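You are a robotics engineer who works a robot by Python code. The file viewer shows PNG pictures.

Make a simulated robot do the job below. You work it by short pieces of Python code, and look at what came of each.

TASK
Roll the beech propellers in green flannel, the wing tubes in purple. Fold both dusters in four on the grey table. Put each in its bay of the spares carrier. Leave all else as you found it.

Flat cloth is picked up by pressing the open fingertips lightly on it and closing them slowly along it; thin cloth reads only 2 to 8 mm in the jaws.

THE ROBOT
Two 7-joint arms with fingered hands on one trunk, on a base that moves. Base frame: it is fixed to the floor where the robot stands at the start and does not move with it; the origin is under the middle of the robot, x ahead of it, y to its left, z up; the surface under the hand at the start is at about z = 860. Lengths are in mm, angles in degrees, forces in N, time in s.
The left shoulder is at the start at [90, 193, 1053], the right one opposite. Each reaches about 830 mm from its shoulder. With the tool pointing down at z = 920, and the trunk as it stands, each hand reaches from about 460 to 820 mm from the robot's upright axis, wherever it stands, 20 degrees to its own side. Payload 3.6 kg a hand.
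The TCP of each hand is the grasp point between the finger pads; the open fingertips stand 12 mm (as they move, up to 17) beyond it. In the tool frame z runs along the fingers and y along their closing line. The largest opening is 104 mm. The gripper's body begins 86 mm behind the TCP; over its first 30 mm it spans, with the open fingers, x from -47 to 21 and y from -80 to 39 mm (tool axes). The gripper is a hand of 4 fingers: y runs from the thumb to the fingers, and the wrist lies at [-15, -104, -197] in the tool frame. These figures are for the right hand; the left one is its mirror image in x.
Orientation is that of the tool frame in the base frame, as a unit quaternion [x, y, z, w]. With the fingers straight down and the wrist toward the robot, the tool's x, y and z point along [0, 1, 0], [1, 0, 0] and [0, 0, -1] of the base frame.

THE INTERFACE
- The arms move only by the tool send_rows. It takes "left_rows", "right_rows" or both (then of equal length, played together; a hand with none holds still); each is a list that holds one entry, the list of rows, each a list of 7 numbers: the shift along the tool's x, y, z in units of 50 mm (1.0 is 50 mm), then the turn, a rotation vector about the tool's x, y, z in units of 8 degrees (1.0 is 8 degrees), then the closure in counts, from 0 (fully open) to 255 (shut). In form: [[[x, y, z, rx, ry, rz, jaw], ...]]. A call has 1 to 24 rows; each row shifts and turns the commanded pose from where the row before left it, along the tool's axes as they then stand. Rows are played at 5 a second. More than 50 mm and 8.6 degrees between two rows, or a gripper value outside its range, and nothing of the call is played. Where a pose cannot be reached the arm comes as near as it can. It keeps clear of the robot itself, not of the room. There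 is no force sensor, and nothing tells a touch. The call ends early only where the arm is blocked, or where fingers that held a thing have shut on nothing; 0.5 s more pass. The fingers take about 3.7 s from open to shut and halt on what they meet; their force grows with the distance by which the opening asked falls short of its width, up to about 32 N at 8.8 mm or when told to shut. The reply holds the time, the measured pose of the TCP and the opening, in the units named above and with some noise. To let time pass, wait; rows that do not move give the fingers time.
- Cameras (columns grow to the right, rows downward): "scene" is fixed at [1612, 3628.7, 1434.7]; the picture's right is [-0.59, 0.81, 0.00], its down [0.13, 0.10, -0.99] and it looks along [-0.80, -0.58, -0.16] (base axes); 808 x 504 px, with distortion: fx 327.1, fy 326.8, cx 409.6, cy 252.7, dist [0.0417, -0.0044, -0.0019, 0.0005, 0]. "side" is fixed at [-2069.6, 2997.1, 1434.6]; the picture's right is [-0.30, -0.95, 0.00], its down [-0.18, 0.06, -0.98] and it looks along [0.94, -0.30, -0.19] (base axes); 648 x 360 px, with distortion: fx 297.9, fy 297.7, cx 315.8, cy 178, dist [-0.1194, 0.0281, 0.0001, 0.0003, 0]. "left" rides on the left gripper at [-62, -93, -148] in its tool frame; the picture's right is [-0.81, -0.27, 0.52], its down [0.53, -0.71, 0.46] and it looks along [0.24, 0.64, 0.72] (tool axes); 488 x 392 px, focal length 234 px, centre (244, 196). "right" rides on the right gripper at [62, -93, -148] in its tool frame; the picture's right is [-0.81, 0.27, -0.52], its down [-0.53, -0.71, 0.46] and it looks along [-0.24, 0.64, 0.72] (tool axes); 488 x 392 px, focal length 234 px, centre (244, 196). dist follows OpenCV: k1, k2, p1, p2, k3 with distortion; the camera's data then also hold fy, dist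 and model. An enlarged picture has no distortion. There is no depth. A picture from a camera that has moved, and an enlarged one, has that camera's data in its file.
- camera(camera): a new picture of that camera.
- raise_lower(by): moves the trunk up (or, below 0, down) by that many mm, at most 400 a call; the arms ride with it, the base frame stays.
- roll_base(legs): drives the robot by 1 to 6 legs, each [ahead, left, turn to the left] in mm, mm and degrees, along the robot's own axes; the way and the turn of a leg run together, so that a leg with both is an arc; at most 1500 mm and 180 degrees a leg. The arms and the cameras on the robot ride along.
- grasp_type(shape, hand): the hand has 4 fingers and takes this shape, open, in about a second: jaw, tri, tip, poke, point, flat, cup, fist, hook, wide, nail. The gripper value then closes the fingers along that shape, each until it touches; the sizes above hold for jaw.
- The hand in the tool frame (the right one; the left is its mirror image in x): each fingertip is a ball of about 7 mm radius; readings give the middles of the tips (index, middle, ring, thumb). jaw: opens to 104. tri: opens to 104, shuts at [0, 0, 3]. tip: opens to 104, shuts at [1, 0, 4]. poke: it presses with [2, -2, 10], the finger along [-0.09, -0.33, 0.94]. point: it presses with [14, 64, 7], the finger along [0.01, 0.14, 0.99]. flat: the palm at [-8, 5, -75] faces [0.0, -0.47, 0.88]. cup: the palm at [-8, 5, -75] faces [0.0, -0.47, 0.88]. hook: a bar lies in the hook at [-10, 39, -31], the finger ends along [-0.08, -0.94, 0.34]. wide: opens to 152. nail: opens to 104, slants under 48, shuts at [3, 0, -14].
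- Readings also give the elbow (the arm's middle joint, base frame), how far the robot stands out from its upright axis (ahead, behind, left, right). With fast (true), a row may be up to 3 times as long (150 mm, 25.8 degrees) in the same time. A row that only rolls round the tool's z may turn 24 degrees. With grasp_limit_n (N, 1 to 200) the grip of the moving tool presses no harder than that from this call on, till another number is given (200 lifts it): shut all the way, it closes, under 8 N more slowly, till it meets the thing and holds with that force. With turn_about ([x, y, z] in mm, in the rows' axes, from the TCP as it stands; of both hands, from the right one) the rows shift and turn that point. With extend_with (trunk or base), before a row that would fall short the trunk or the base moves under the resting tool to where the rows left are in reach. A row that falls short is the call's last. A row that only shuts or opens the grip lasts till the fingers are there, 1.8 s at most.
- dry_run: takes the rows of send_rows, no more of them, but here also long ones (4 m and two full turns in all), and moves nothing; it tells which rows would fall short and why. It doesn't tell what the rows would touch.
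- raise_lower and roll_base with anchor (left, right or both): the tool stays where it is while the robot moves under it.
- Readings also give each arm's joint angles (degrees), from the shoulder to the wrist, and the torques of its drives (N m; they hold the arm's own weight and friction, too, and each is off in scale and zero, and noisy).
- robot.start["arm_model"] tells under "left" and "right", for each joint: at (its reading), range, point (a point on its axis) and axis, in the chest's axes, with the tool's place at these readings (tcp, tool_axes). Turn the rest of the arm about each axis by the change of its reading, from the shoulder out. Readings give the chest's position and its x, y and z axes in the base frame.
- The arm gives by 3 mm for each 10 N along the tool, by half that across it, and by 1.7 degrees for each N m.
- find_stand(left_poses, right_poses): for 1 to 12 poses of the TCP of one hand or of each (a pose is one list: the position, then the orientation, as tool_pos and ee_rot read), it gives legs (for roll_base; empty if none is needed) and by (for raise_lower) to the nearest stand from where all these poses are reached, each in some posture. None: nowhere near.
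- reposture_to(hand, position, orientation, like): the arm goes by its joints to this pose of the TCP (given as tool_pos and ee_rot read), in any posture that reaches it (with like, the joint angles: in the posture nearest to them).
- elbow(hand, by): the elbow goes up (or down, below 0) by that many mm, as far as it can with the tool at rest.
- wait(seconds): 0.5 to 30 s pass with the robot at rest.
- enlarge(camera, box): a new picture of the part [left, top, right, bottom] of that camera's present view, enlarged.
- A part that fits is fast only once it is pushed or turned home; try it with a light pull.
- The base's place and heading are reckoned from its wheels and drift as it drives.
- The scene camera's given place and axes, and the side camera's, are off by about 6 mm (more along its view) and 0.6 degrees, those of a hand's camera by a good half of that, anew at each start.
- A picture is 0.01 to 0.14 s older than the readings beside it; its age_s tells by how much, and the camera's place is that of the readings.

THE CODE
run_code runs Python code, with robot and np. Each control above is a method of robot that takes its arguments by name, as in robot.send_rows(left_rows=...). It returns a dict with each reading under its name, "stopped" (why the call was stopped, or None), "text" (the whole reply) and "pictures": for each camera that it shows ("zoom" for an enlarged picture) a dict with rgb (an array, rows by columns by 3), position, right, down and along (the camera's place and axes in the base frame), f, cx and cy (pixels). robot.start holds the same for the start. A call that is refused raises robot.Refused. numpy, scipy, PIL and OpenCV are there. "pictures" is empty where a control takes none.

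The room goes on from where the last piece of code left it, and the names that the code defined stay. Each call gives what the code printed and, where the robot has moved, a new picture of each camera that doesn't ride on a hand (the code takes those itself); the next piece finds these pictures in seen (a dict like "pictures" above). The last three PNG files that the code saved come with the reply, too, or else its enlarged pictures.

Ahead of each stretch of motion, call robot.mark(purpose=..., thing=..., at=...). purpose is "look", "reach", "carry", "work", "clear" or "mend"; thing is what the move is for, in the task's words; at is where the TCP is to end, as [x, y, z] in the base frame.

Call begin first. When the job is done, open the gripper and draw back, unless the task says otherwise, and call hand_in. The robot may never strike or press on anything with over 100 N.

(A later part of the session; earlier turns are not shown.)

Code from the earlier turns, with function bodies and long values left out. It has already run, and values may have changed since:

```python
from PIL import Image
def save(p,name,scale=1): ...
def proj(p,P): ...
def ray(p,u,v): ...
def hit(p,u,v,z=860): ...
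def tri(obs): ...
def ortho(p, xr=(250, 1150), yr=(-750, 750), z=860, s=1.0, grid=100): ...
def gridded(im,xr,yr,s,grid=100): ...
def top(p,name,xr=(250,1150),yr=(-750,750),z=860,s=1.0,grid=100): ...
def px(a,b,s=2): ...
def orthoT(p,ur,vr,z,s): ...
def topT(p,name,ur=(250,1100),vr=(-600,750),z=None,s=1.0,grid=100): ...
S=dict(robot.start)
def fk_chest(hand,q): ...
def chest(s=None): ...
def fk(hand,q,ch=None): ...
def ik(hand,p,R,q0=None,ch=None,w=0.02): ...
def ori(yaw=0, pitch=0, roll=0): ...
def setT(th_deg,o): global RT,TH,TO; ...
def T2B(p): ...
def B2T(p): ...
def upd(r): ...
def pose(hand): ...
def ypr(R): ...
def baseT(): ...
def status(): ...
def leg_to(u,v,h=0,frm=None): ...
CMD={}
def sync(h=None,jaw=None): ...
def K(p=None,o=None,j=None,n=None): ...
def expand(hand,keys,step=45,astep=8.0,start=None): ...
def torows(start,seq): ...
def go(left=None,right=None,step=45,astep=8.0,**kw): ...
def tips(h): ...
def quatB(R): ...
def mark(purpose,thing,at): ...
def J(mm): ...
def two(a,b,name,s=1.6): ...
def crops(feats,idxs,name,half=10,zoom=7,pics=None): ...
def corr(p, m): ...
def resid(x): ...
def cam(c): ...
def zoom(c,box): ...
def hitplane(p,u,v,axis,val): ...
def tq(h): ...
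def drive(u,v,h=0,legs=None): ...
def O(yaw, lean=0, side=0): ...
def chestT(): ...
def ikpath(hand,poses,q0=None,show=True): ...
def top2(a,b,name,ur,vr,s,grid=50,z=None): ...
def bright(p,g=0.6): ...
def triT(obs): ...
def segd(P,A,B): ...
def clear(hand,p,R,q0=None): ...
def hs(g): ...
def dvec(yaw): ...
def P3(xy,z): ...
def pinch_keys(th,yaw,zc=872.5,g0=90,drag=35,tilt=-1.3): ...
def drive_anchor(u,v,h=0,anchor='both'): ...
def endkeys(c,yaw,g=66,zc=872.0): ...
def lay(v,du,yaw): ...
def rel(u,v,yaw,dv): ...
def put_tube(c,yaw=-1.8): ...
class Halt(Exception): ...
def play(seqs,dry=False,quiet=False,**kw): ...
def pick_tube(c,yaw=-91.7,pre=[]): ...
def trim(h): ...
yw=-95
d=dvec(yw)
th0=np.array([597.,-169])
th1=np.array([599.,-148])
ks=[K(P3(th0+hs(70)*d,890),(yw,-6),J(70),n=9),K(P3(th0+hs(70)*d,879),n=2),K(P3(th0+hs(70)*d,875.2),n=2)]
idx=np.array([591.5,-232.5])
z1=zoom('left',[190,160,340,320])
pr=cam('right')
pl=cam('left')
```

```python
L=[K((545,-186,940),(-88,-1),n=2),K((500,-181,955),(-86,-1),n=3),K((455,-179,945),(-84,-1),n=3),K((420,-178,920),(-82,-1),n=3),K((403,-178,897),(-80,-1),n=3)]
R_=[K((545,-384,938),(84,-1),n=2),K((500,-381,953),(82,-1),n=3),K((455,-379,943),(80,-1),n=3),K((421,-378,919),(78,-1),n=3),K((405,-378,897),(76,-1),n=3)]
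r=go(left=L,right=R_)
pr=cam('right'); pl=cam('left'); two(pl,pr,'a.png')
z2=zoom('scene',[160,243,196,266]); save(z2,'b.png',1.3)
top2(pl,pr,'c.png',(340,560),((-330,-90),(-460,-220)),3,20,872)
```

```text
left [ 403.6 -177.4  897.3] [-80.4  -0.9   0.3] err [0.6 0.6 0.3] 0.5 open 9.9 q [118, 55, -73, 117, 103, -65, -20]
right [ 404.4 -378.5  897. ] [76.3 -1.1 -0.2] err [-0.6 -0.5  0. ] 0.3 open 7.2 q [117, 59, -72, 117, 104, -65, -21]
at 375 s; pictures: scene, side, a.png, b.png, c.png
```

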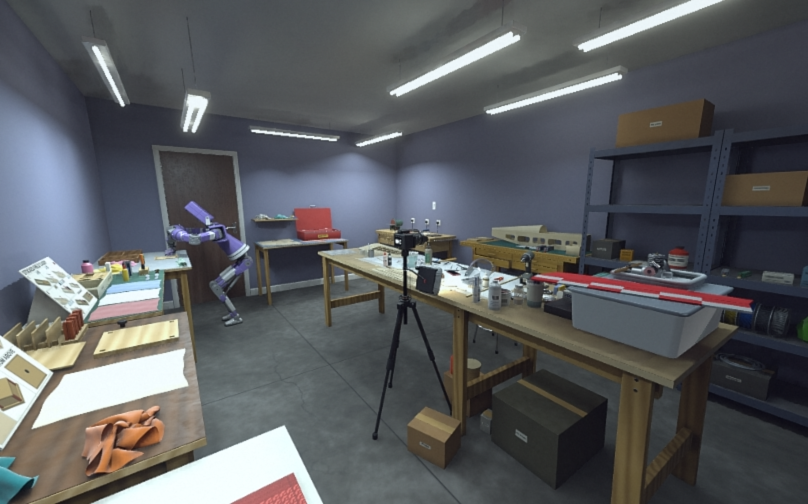

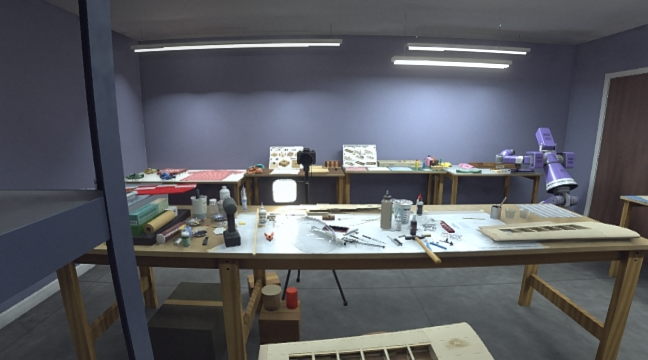

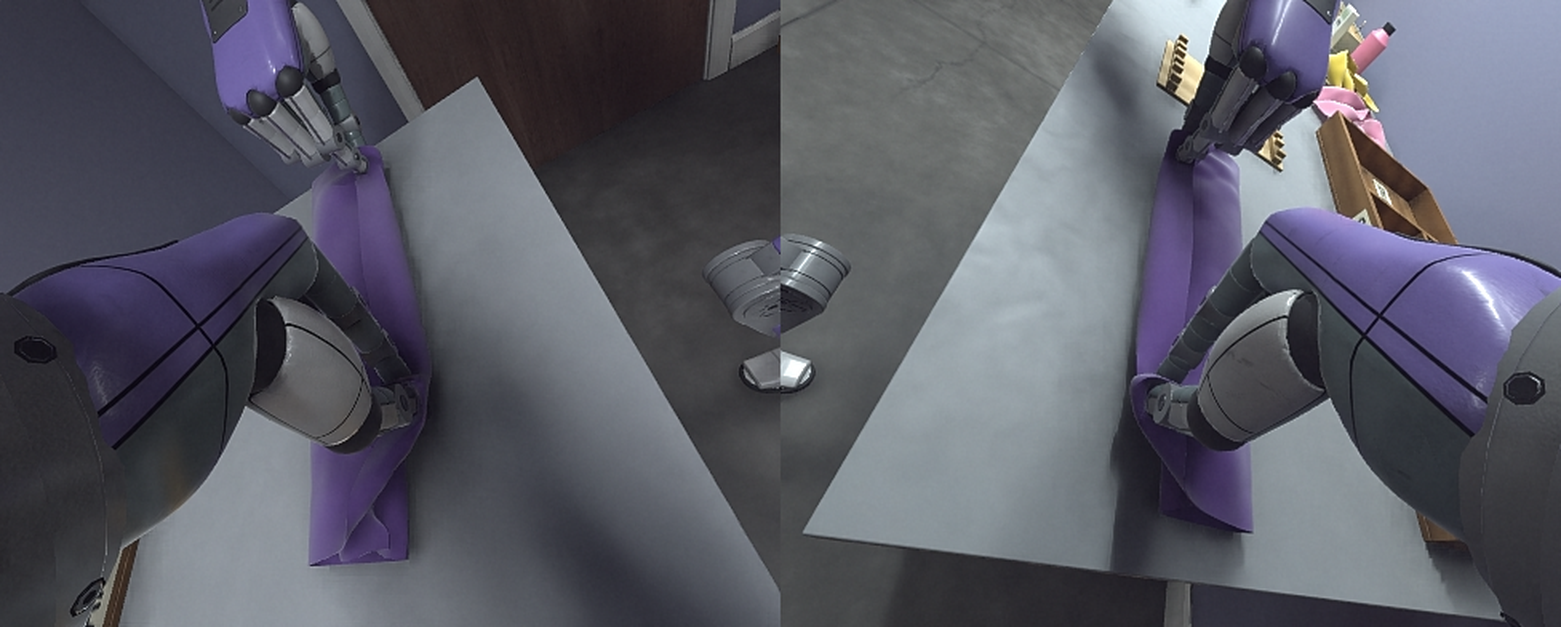

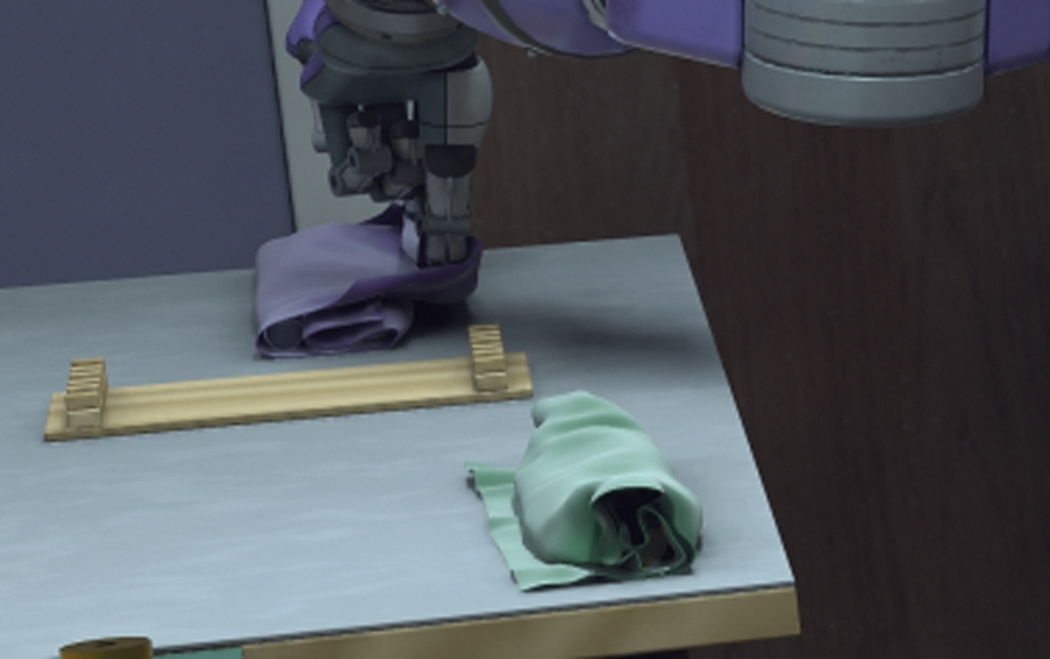

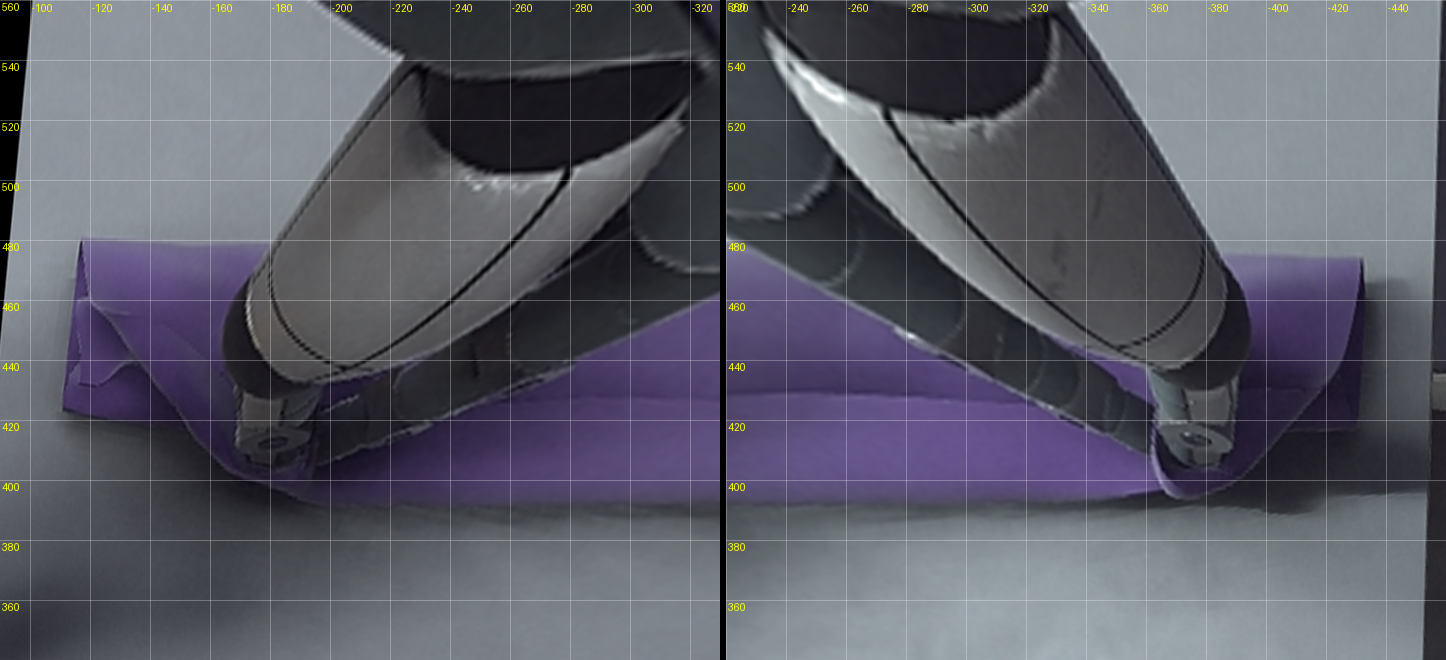

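```python
L=[K((392,-176,888),O(-80,-14,0),n=2),K((382,-175,878),O(-80,-28,0),n=3)]
R_=[K((392,-379,888),O(78,-14,0),n=2),K((381,-380,878),O(78,-28,0),n=3)]
r=go(left=L,right=R_,dry=True)
for h,ks in (('left',L),('right',R_)):
    q=None
    for k in ks:
        q,e,er=ik(h,k['p'],k['R'],q,chestT()); pp,RR,pts=fk(h,q,chestT()); print(h,q.round(0),round(e,1),round(er,2),np.round(pts[3:]).tolist())
```

```text
every row is in reach
left fingertips at the last pose, as now bent (base frame): [[311.0, -287.0, 875.0], [293.0, -272.0, 933.0], [306.0, -269.0, 948.0], [313.0, -273.0, 875.0]]
right fingertips at the last pose, as now bent (base frame): [[251.0, -472.0, 875.0], [228.0, -474.0, 934.0], [236.0, -483.0, 948.0], [244.0, -486.0, 875.0]]
left [115.  61. -74. 131.  86. -58. -14.] 0.0 0.0 [[217.0, 187.0, 1032.0], [275.0, 111.0, 1048.0], [341.0, -71.0, 1079.0], [357.0, -103.0, 1037.0]]
left [111.  66. -75. 142.  65. -52.  -7.] 1.2 0.36 [[191.0, 202.0, 1023.0], [242.0, 120.0, 1031.0], [289.0, -69.0, 1051.0], [314.0, -102.0, 1015.0]]
right [114.  65. -72. 130.  90. -57. -18.] 0.0 0.0 [[186.0, -727.0, 1033.0], [252.0, -658.0, 1048.0], [337.0, -484.0, 1078.0], [355.0, -452.0, 1037.0]]
right [108.  72. -73. 142.  69. -48. -12.] 0.2 0.07 [[152.0, -743.0, 1026.0], [213.0, -668.0, 1033.0], [283.0, -486.0, 1049.0], [309.0, -453.0, 1013.0]]
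at 375 s; pictures: scene, side
```

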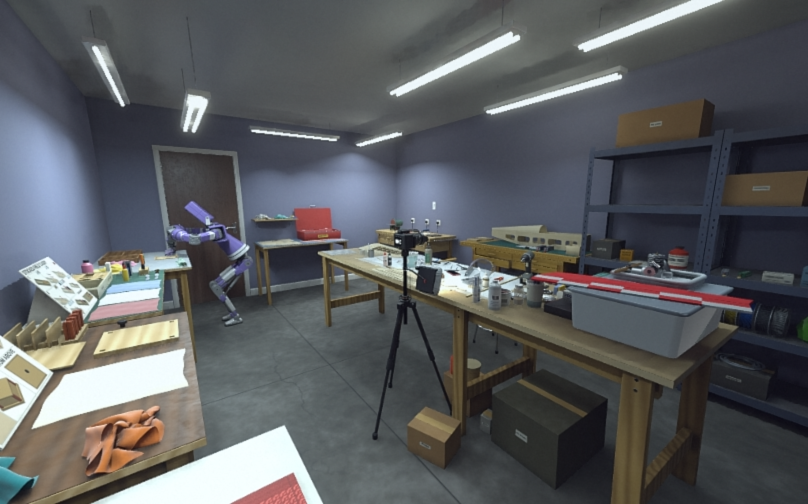

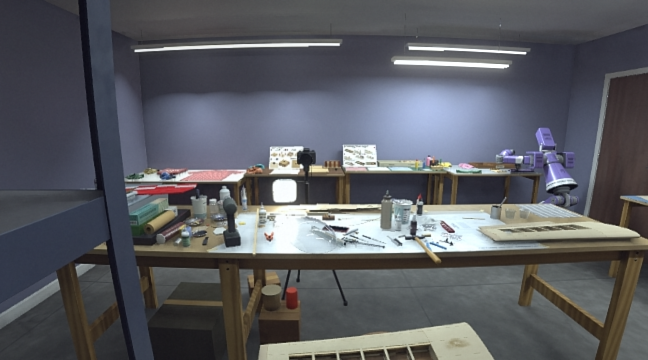

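```python
L[-1]=K((383,-175,878),O(-80,-24,0),n=2); R_[-1]=K((382,-380,878),O(78,-24,0),n=2)
r=go(left=L,right=R_)
pr=cam('right'); pl=cam('left'); two(pl,pr,'a.png')
z2=zoom('scene',[160,243,196,266]); save(z2,'b.png',1.3)
top2(pl,pr,'c.png',(320,540),((-330,-90),(-460,-220)),3,20,870)
```

```text
left [ 382.8 -175.   877.8] [-81.3  -3.8  23.8] err [-0.2  0.  -0.2] 0.5 open 7.5 q [113, 65, -76, 140, 71, -52, -8]
right [ 381.5 -379.9  878.8] [ 79.3  -5.1 -23.8] err [-0.5  0.1  0.8] 0.4 open 7.0 q [112, 71, -76, 140, 75, -49, -14]
at 376 s; pictures: scene, side, a.png, b.png, c.png
```

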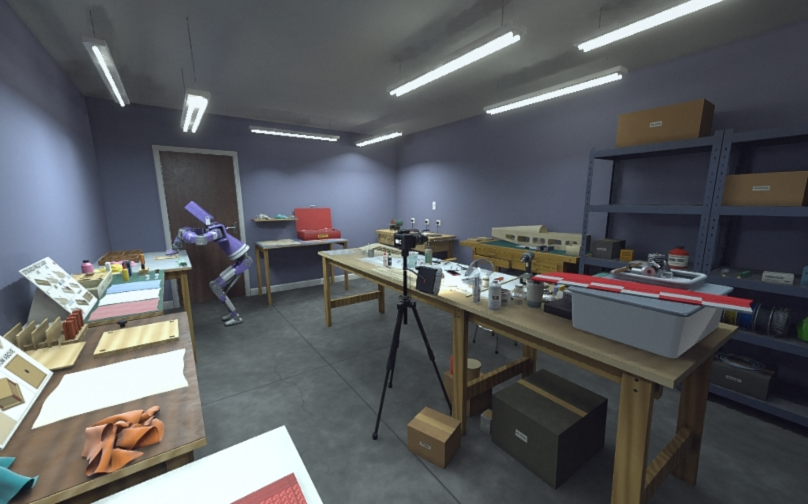

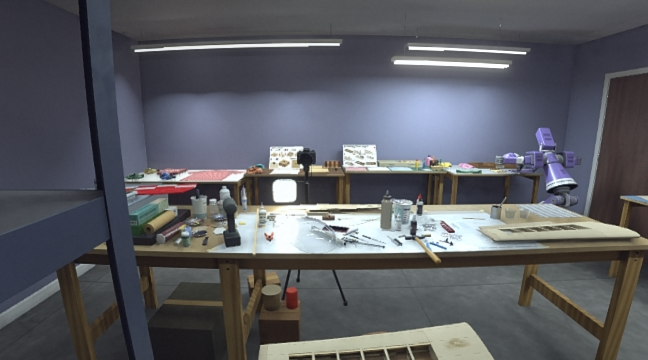

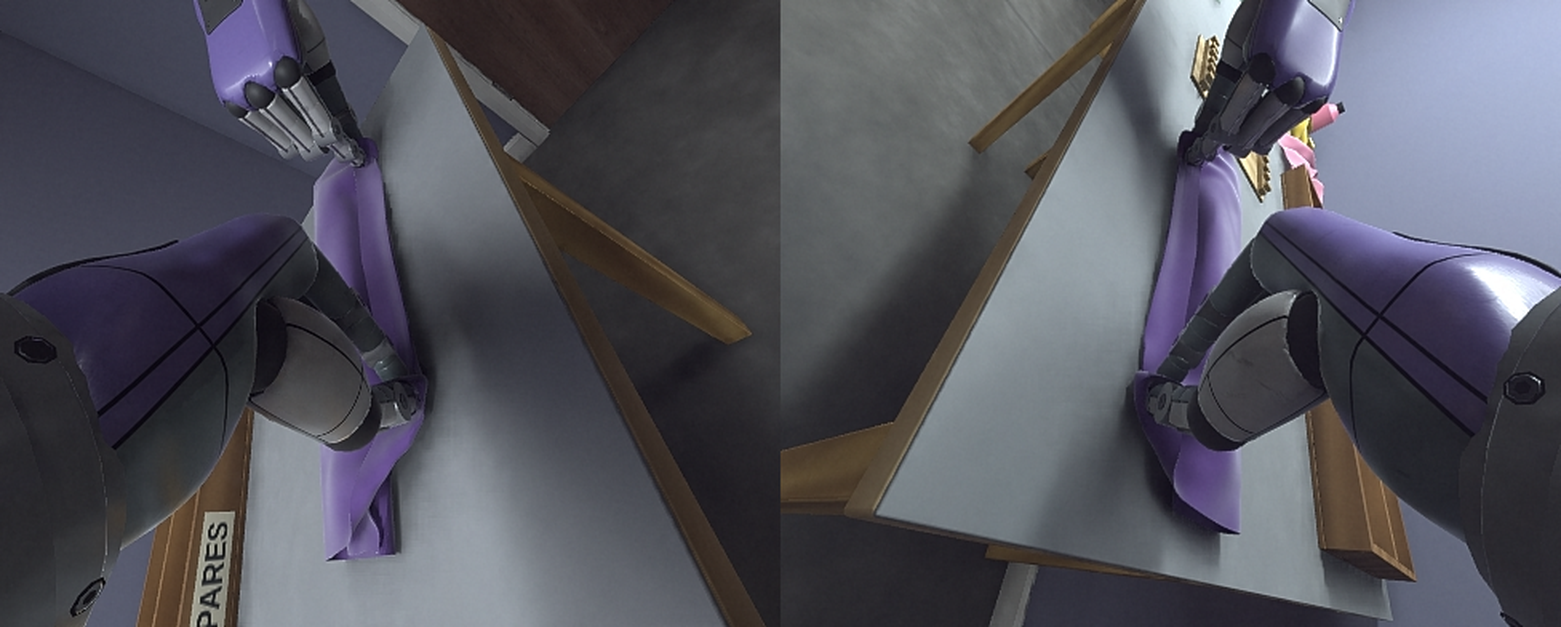

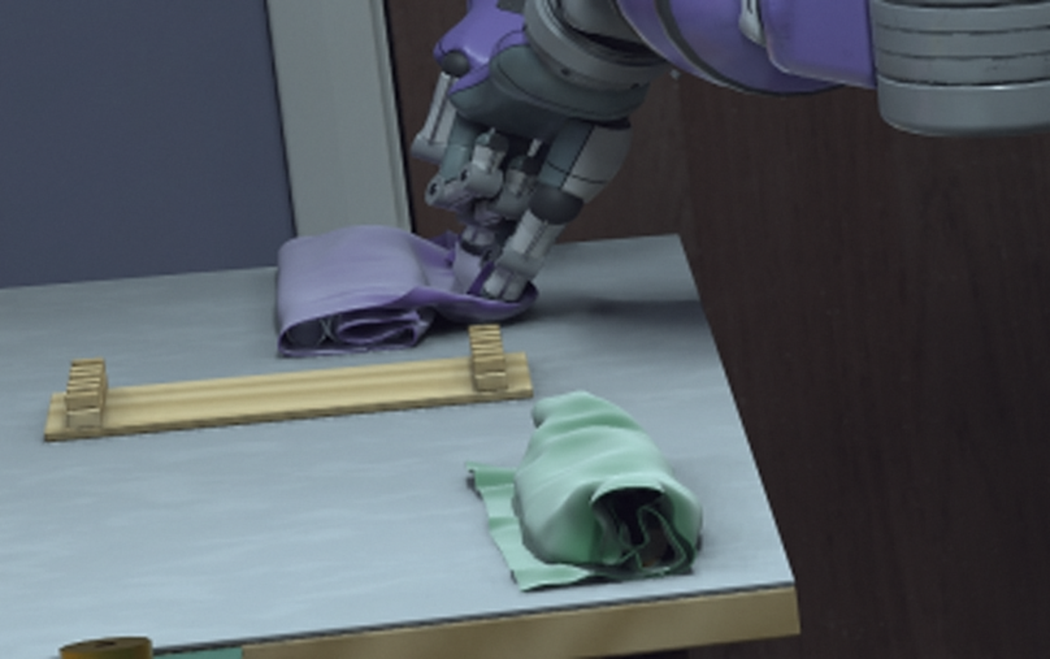

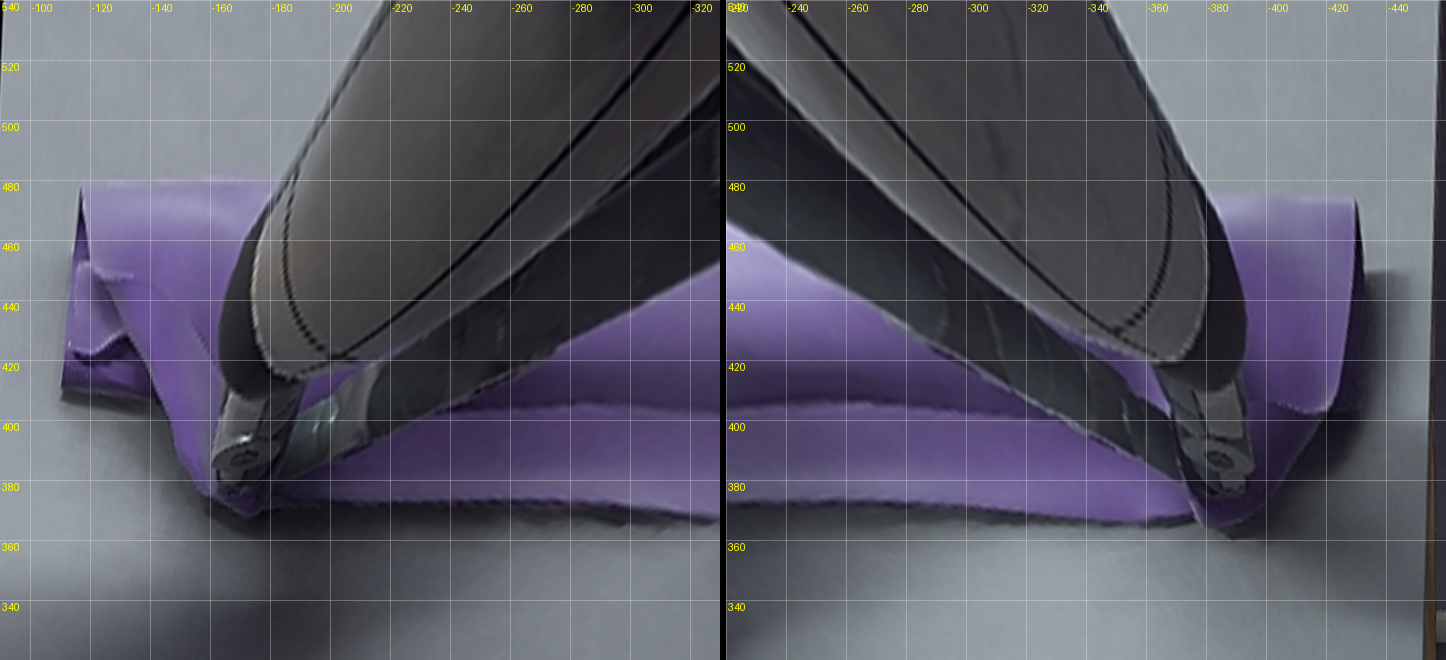

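```python
mark('clear','purple flannel tail',(420,-370,935))
L=[K((380,-171,876),O(-80,-18,0),J(24),n=3),K((366,-160,876),O(-75,-6,0),J(50),n=4),K((365,-160,905),O(-62,0,0),J(60),n=2),K((410,-165,940),(-12,0),J(80))]
R_=[K((379,-383,876),O(78,-18,0),J(24),n=3),K((365,-392,876),O(73,-6,0),J(50),n=4),K((365,-390,905),O(60,0,0),J(60),n=2),K((410,-378,940),(10,0),J(80))]
r=go(left=L,right=R_)
pr=cam('right'); pl=cam('left'); two(pl,pr,'a.png')
z2=zoom('scene',[160,243,196,266]); save(z2,'b.png',1.3)
top2(pl,pr,'c.png',(320,520),((-330,-90),(-460,-220)),3,20,870)
```

```text
left [ 410.8 -164.5  940.1] [-12.2   0.    0.4] err [0.8 0.5 0.1] 0.5 open 83.2 q [129, 50, -76, 133, 68, -89, 70]
right [ 410.2 -378.9  940.3] [ 9.6 -0.2 -0.2] err [ 0.2 -0.9  0.3] 0.4 open 82.9 q [128, 52, -75, 134, 68, -89, 69]
at 380 s; pictures: scene, side, a.png, b.png, c.png
```

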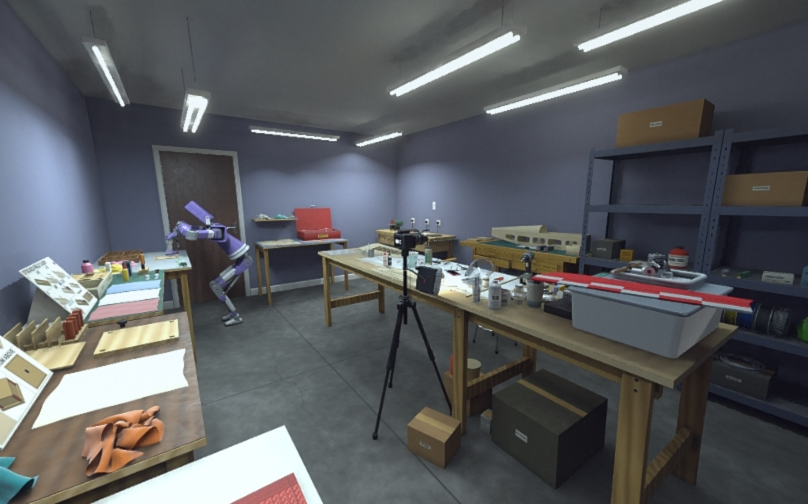

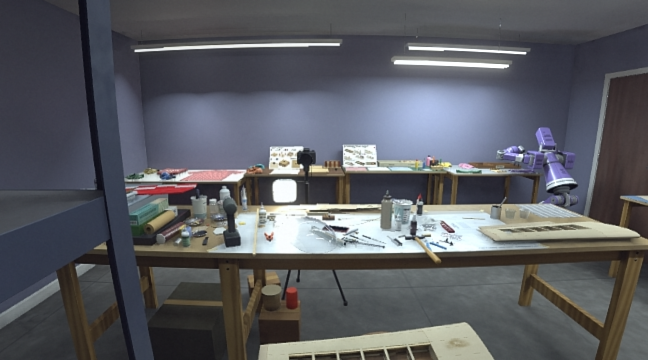

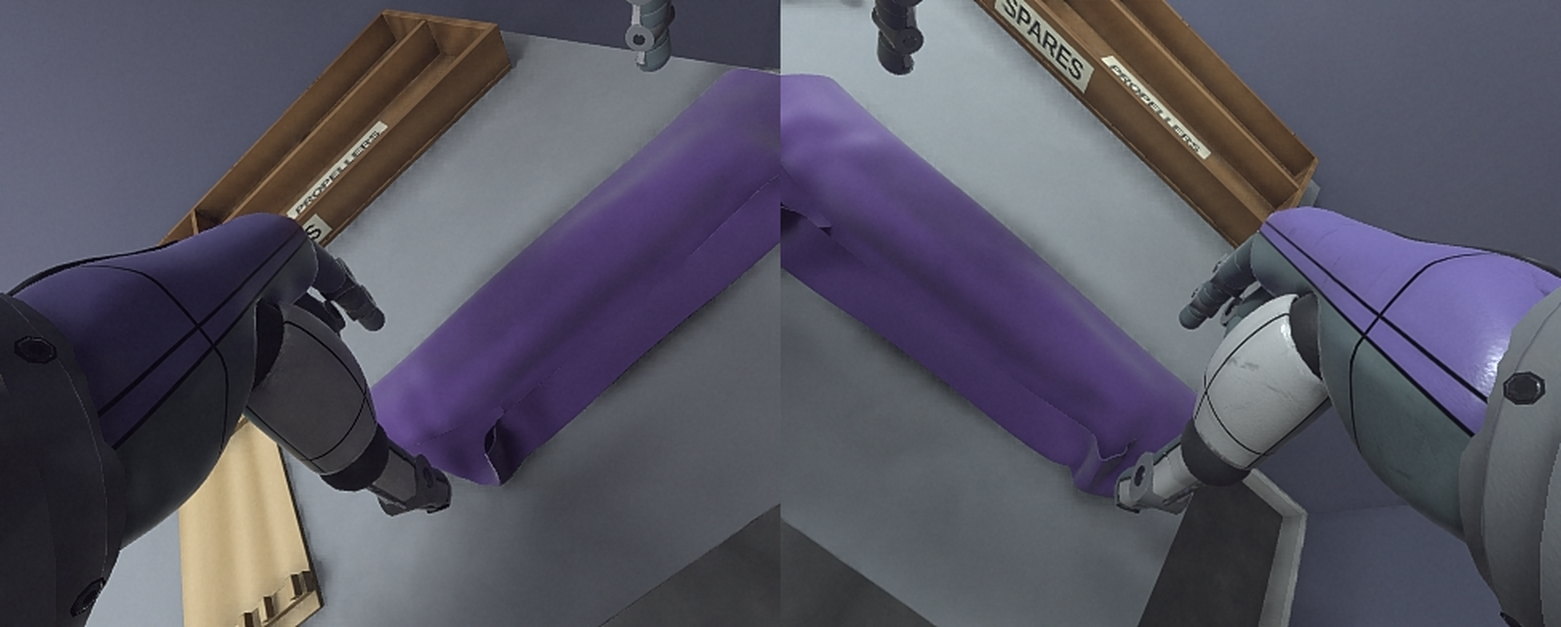

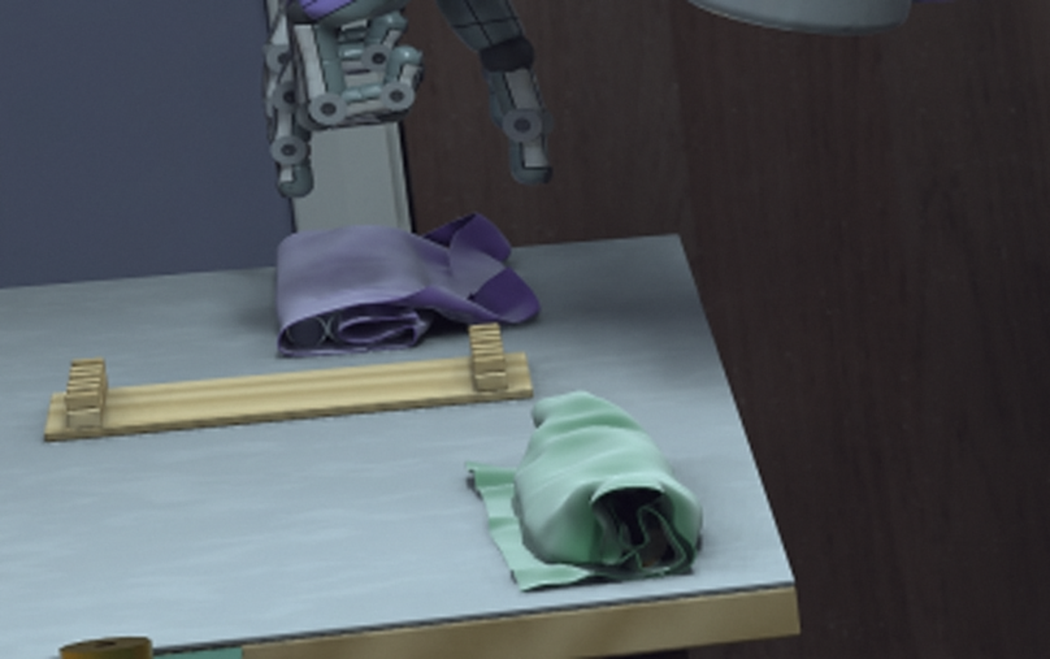

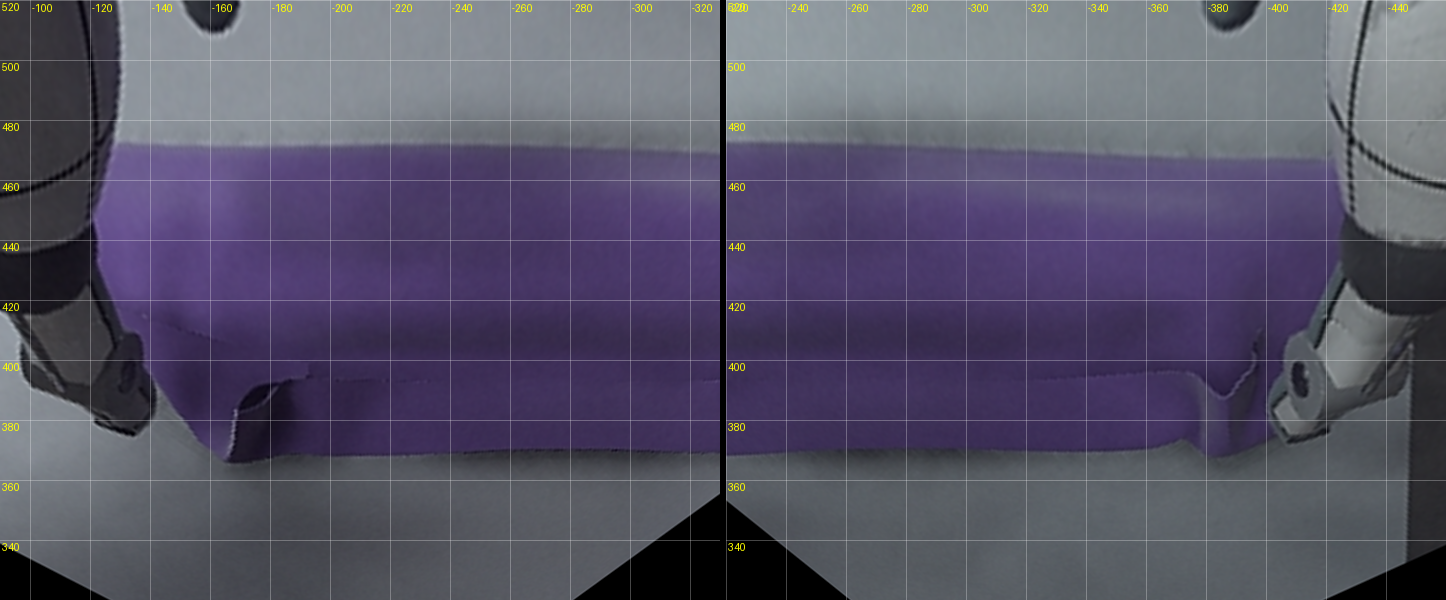

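```python
mark('reach','purple roll',(444,-270,872))
upd(robot.grasp_type(shape='tri',hand='right')); CMD['right'][2]=0
r=go(left=[K((420,-30,985),(-50,0),J(80),n=6)],right=[K((425,-345,935),(6,0),0,n=2),K((444,-272,915),(-1,0.5),0,n=4)])
print(S['right_fingertips'])
trim('right')
r=go(right=[K((444,-271,900),(-1,0.5),J(74),n=6)]); print(S['right_fingertips'])
pr=cam('right'); pl=cam('left'); two(pl,pr,'a.png')
top2(pl,pr,'c.png',(320,520),((-450,-90),(-450,-90)),2,20,870)
```

```text
left [421.2 -29.4 985.4] [-50.1   0.4  -0.2] err [1.2 0.6 0.4] 0.4 open 83.2 q [126, 73, -66, 114, 105, -76, -6]
right [ 443.6 -272.4  914.6] [-1.2  0.6 -0.1] err [-0.4 -0.4 -0.4] 0.3 open 95.4 q [128, 26, -82, 119, 60, -98, 89]
[[9.0, 57.9, 3.0], [-7.7, 59.1, 4.1], [-24.6, -6.5, -54.8], [-0.2, -58.2, 1.2]]
right [ 444.4 -271.4  900.9] [-1.1  0.6 -0.1] err [ 0.4 -0.4  0.9] 0.2 open 73.9 q [127, 26, -83, 119, 58, -97, 89]
[[8.7, 43.8, 4.2], [-9.1, 42.6, 4.0], [-24.6, -7.1, -55.7], [-0.5, -41.8, 3.0]]
at 385 s; pictures: scene, side, a.png, c.png
```

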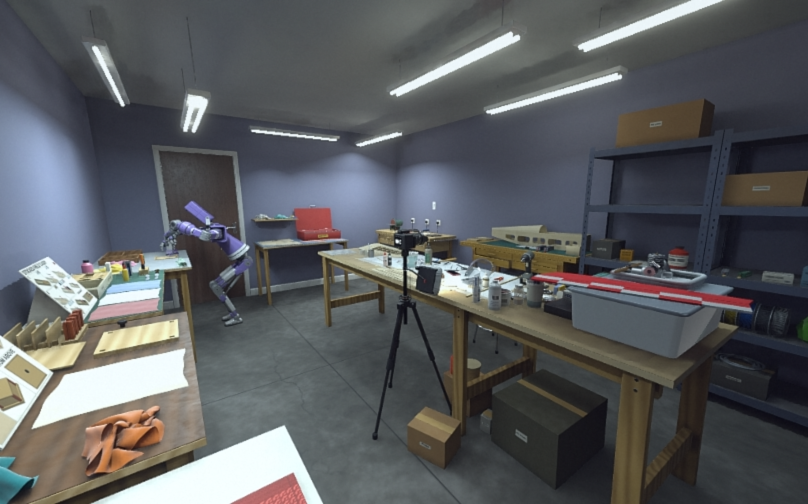

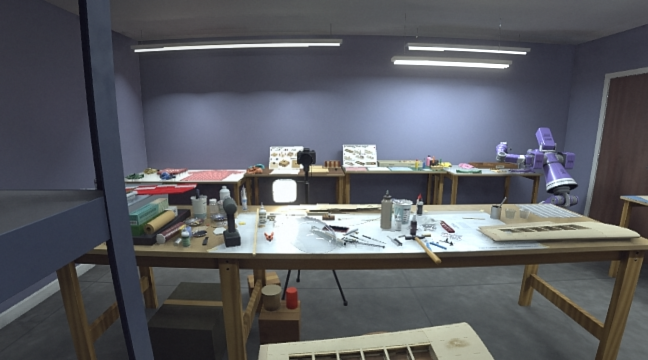

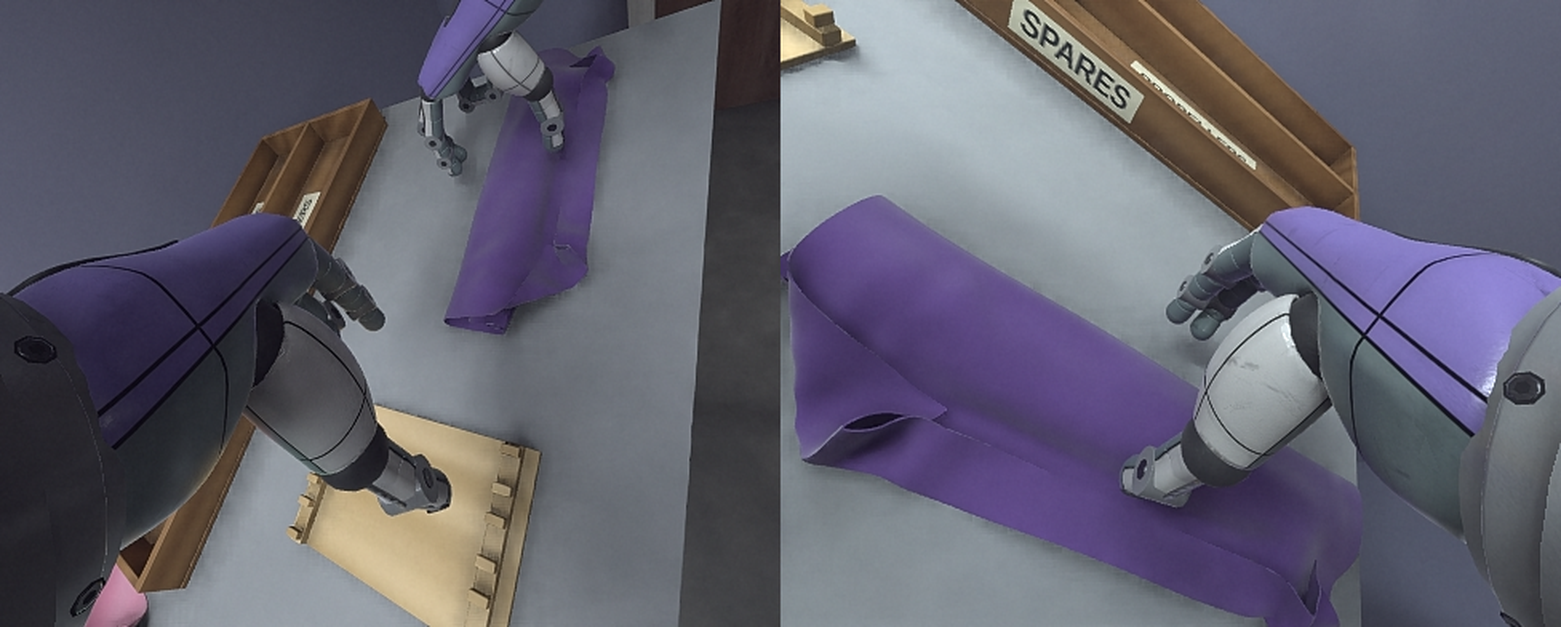

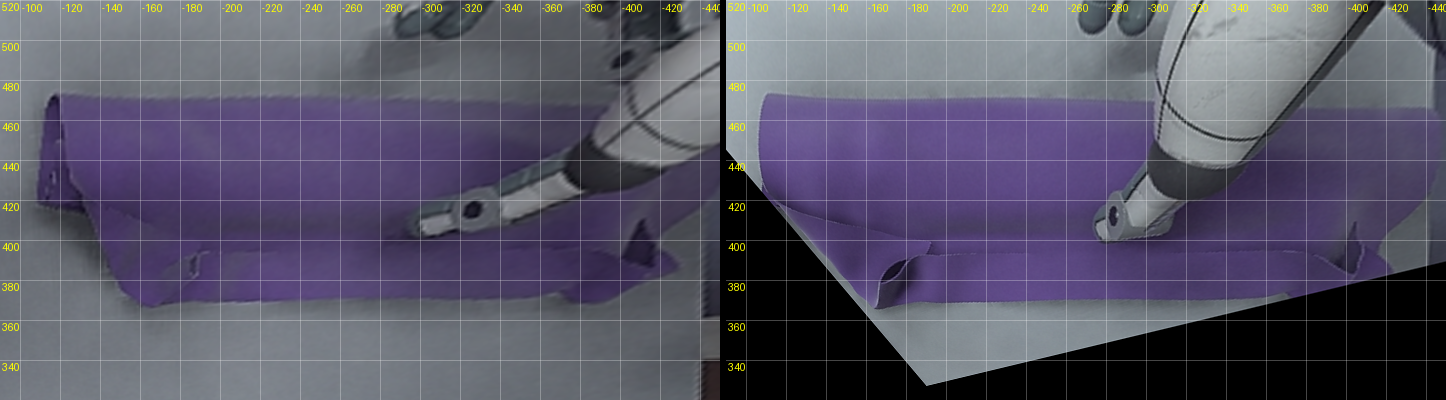

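```python
trim('right')
r=go(right=[K((444,-271,880),n=2),K((444,-271,872.2),n=2),K((444,-271,872.0),j=J(56),n=4),K(j=255)],grasp_limit_n=10); print(tips('right').round(1))
mark('work','purple roll: lift so the tail can go under',(510,-271,945))
r=go(right=[K((446,-271,890),n=3)]); print(tips('right').round(1))
pr=cam('right'); pl=cam('left'); two(pl,pr,'a.png')
z2=zoom('scene',[160,240,196,263]); save(z2,'b.png',1.3)
```

```text
right [ 443.5 -270.9  872.3] [-1.1  0.6 -0.1] err [-0.5  0.1  0.3] 0.2 open 38.3 q [125, 27, -86, 120, 55, -95, 91]
[[ 469.3 -263.8  869.3]
 [ 469.4 -280.5  868.8]
 [ 436.1 -295.4  934.2]
 [ 425.3 -269.3  871.1]]
right [ 445.9 -271.6  889.7] [-1.1  0.5 -0.2] err [-0.1 -0.6 -0.3] 0.2 open 21.2 q [126, 27, -84, 119, 57, -96, 90]
[[ 462.3 -264.5  886.4]
 [ 460.7 -280.7  886.8]
 [ 441.  -296.2  956.1]
 [ 436.1 -269.7  888.7]]
at 390 s; pictures: scene, side, a.png, b.png
```

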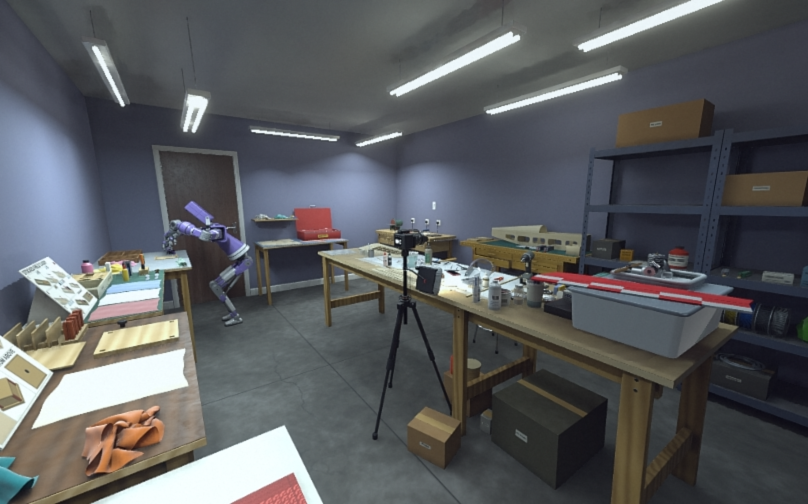

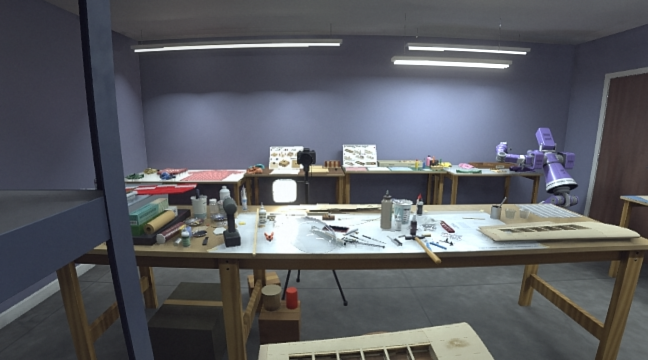

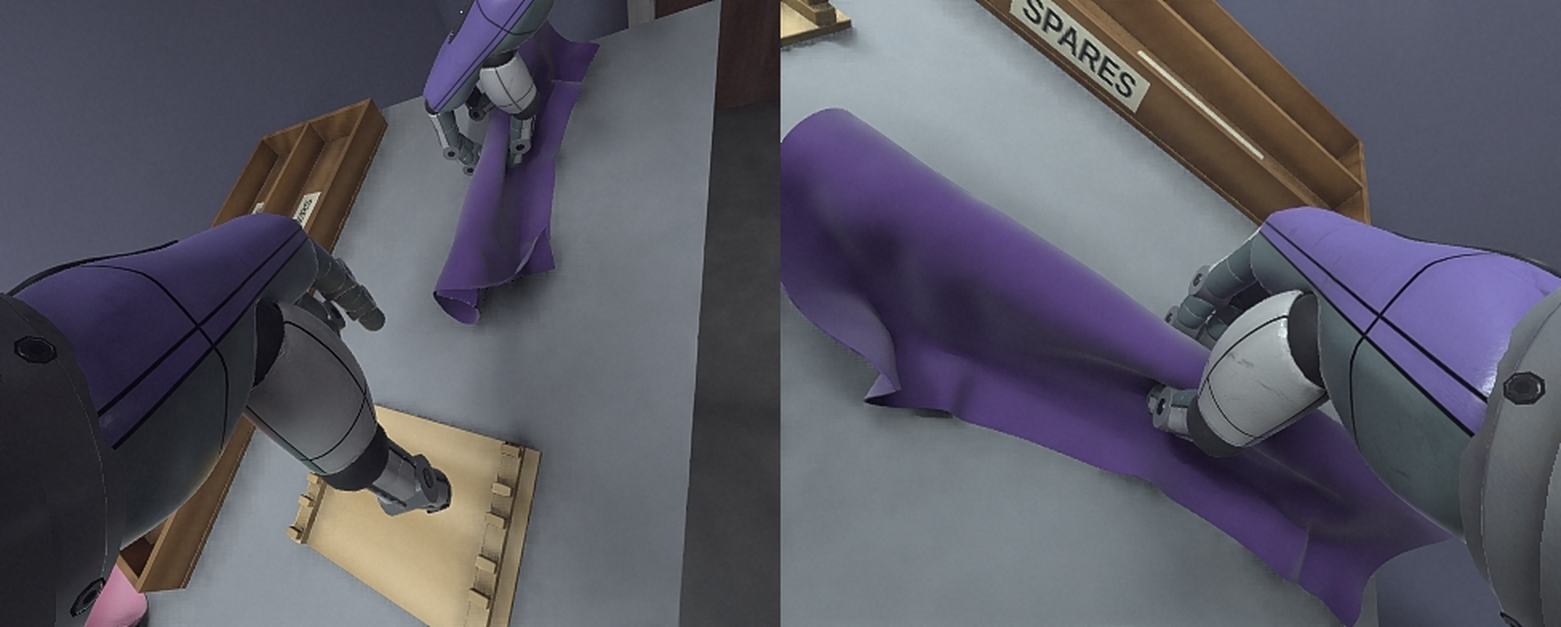

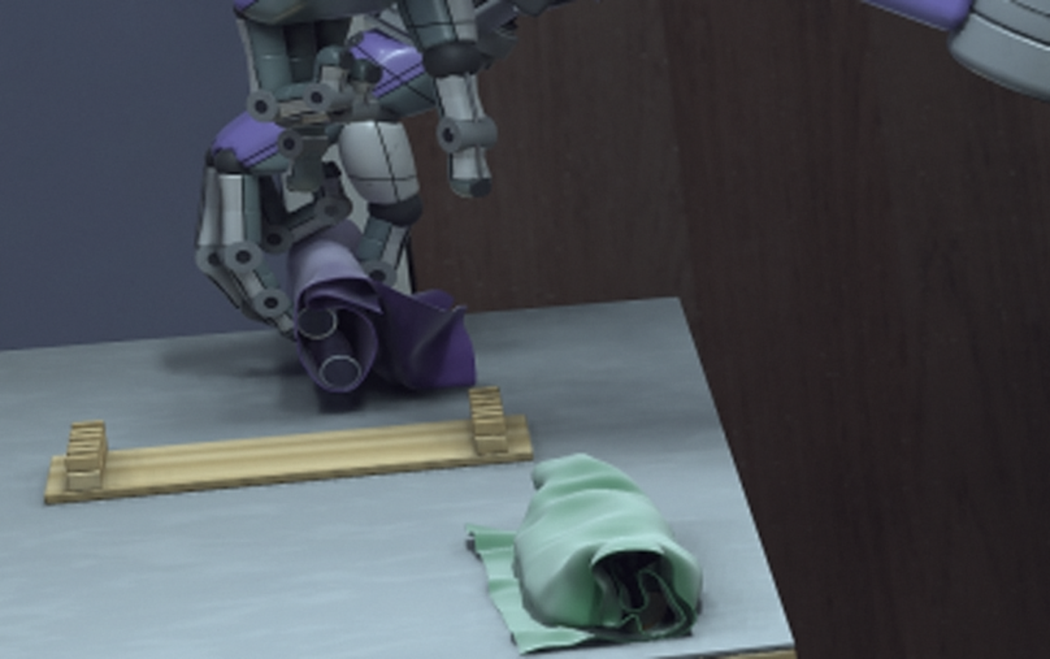

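```python
z2=zoom('scene',[166,246,181,257]); save(z2,'b.png',1.3)
z1=zoom('left',[250,120,360,215]); save(z1,'a.png',1.9)
z3=zoom('side',[505,155,550,180]); save(z3,'c.png',1.5)
```

```text
at 394 s; pictures: b.png, a.png, c.png
```

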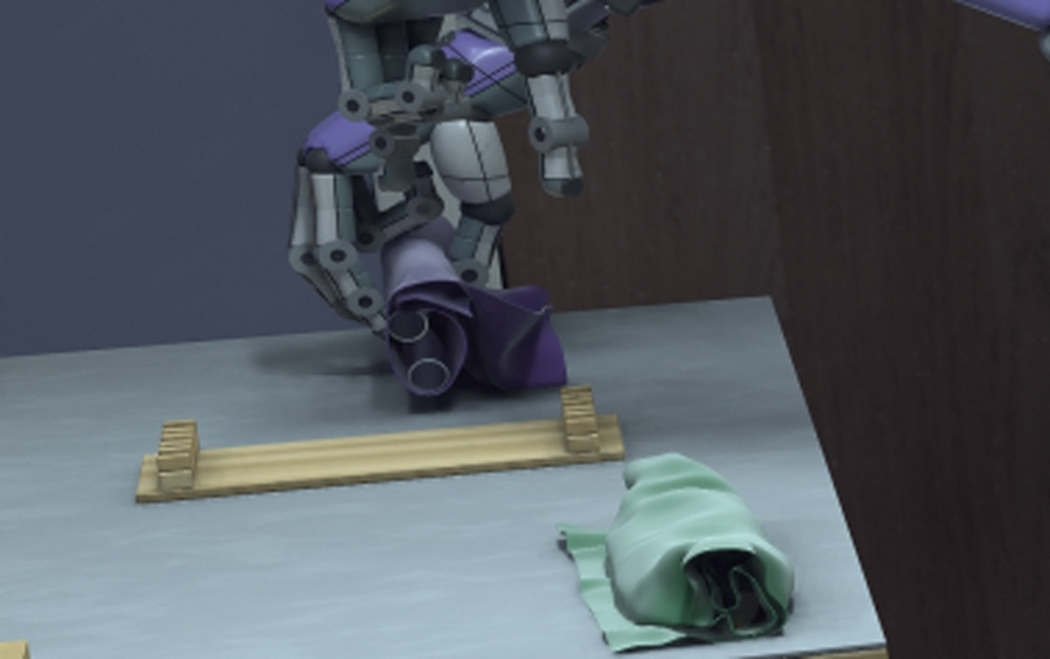

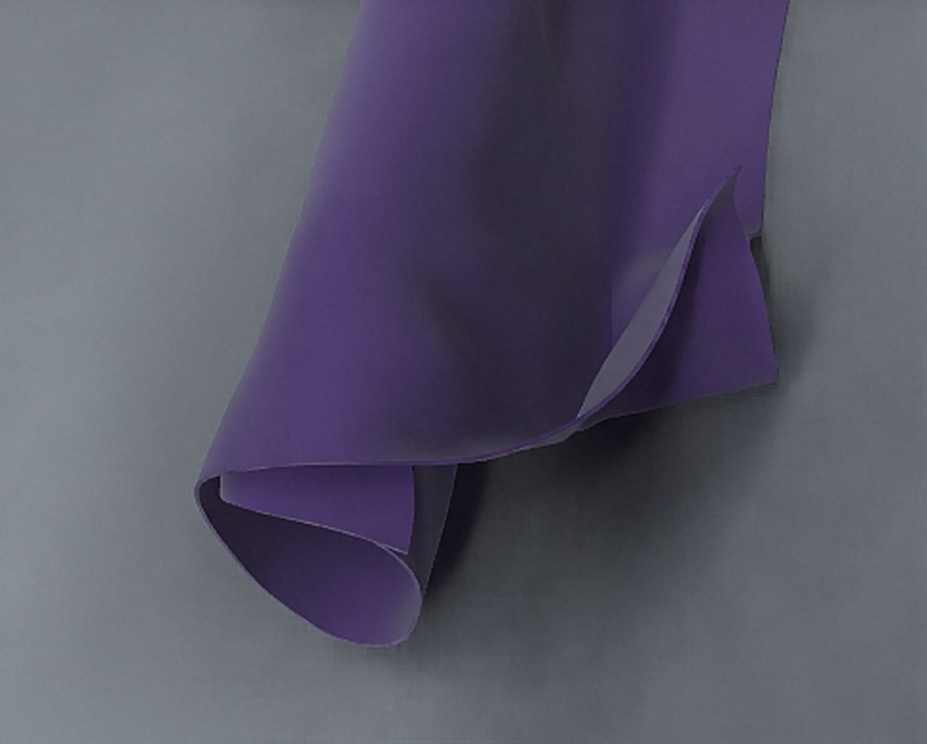

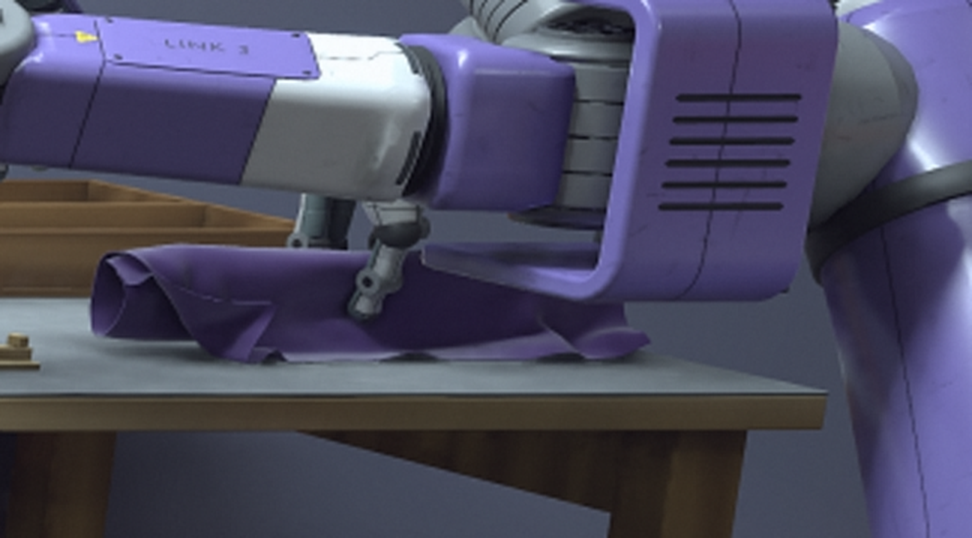

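```python
z1=zoom('left',[300,0,390,75]); save(z1,'a.png',1.9)
z3=zoom('right',[300,240,488,392]); save(z3,'c.png',1.9)
z2=zoom('scene',[166,246,181,257]); im=z2['rgb'][180:330,250:400].astype(float); im=np.clip((im/255)**0.55*330,0,255).astype(np.uint8)
Image.fromarray(im).resize((900,900),Image.BICUBIC).save('b.png')
print(upd(robot.camera(camera='left')) and 0)
```

```text
0
at 398 s; pictures: a.png, c.png, b.png
```

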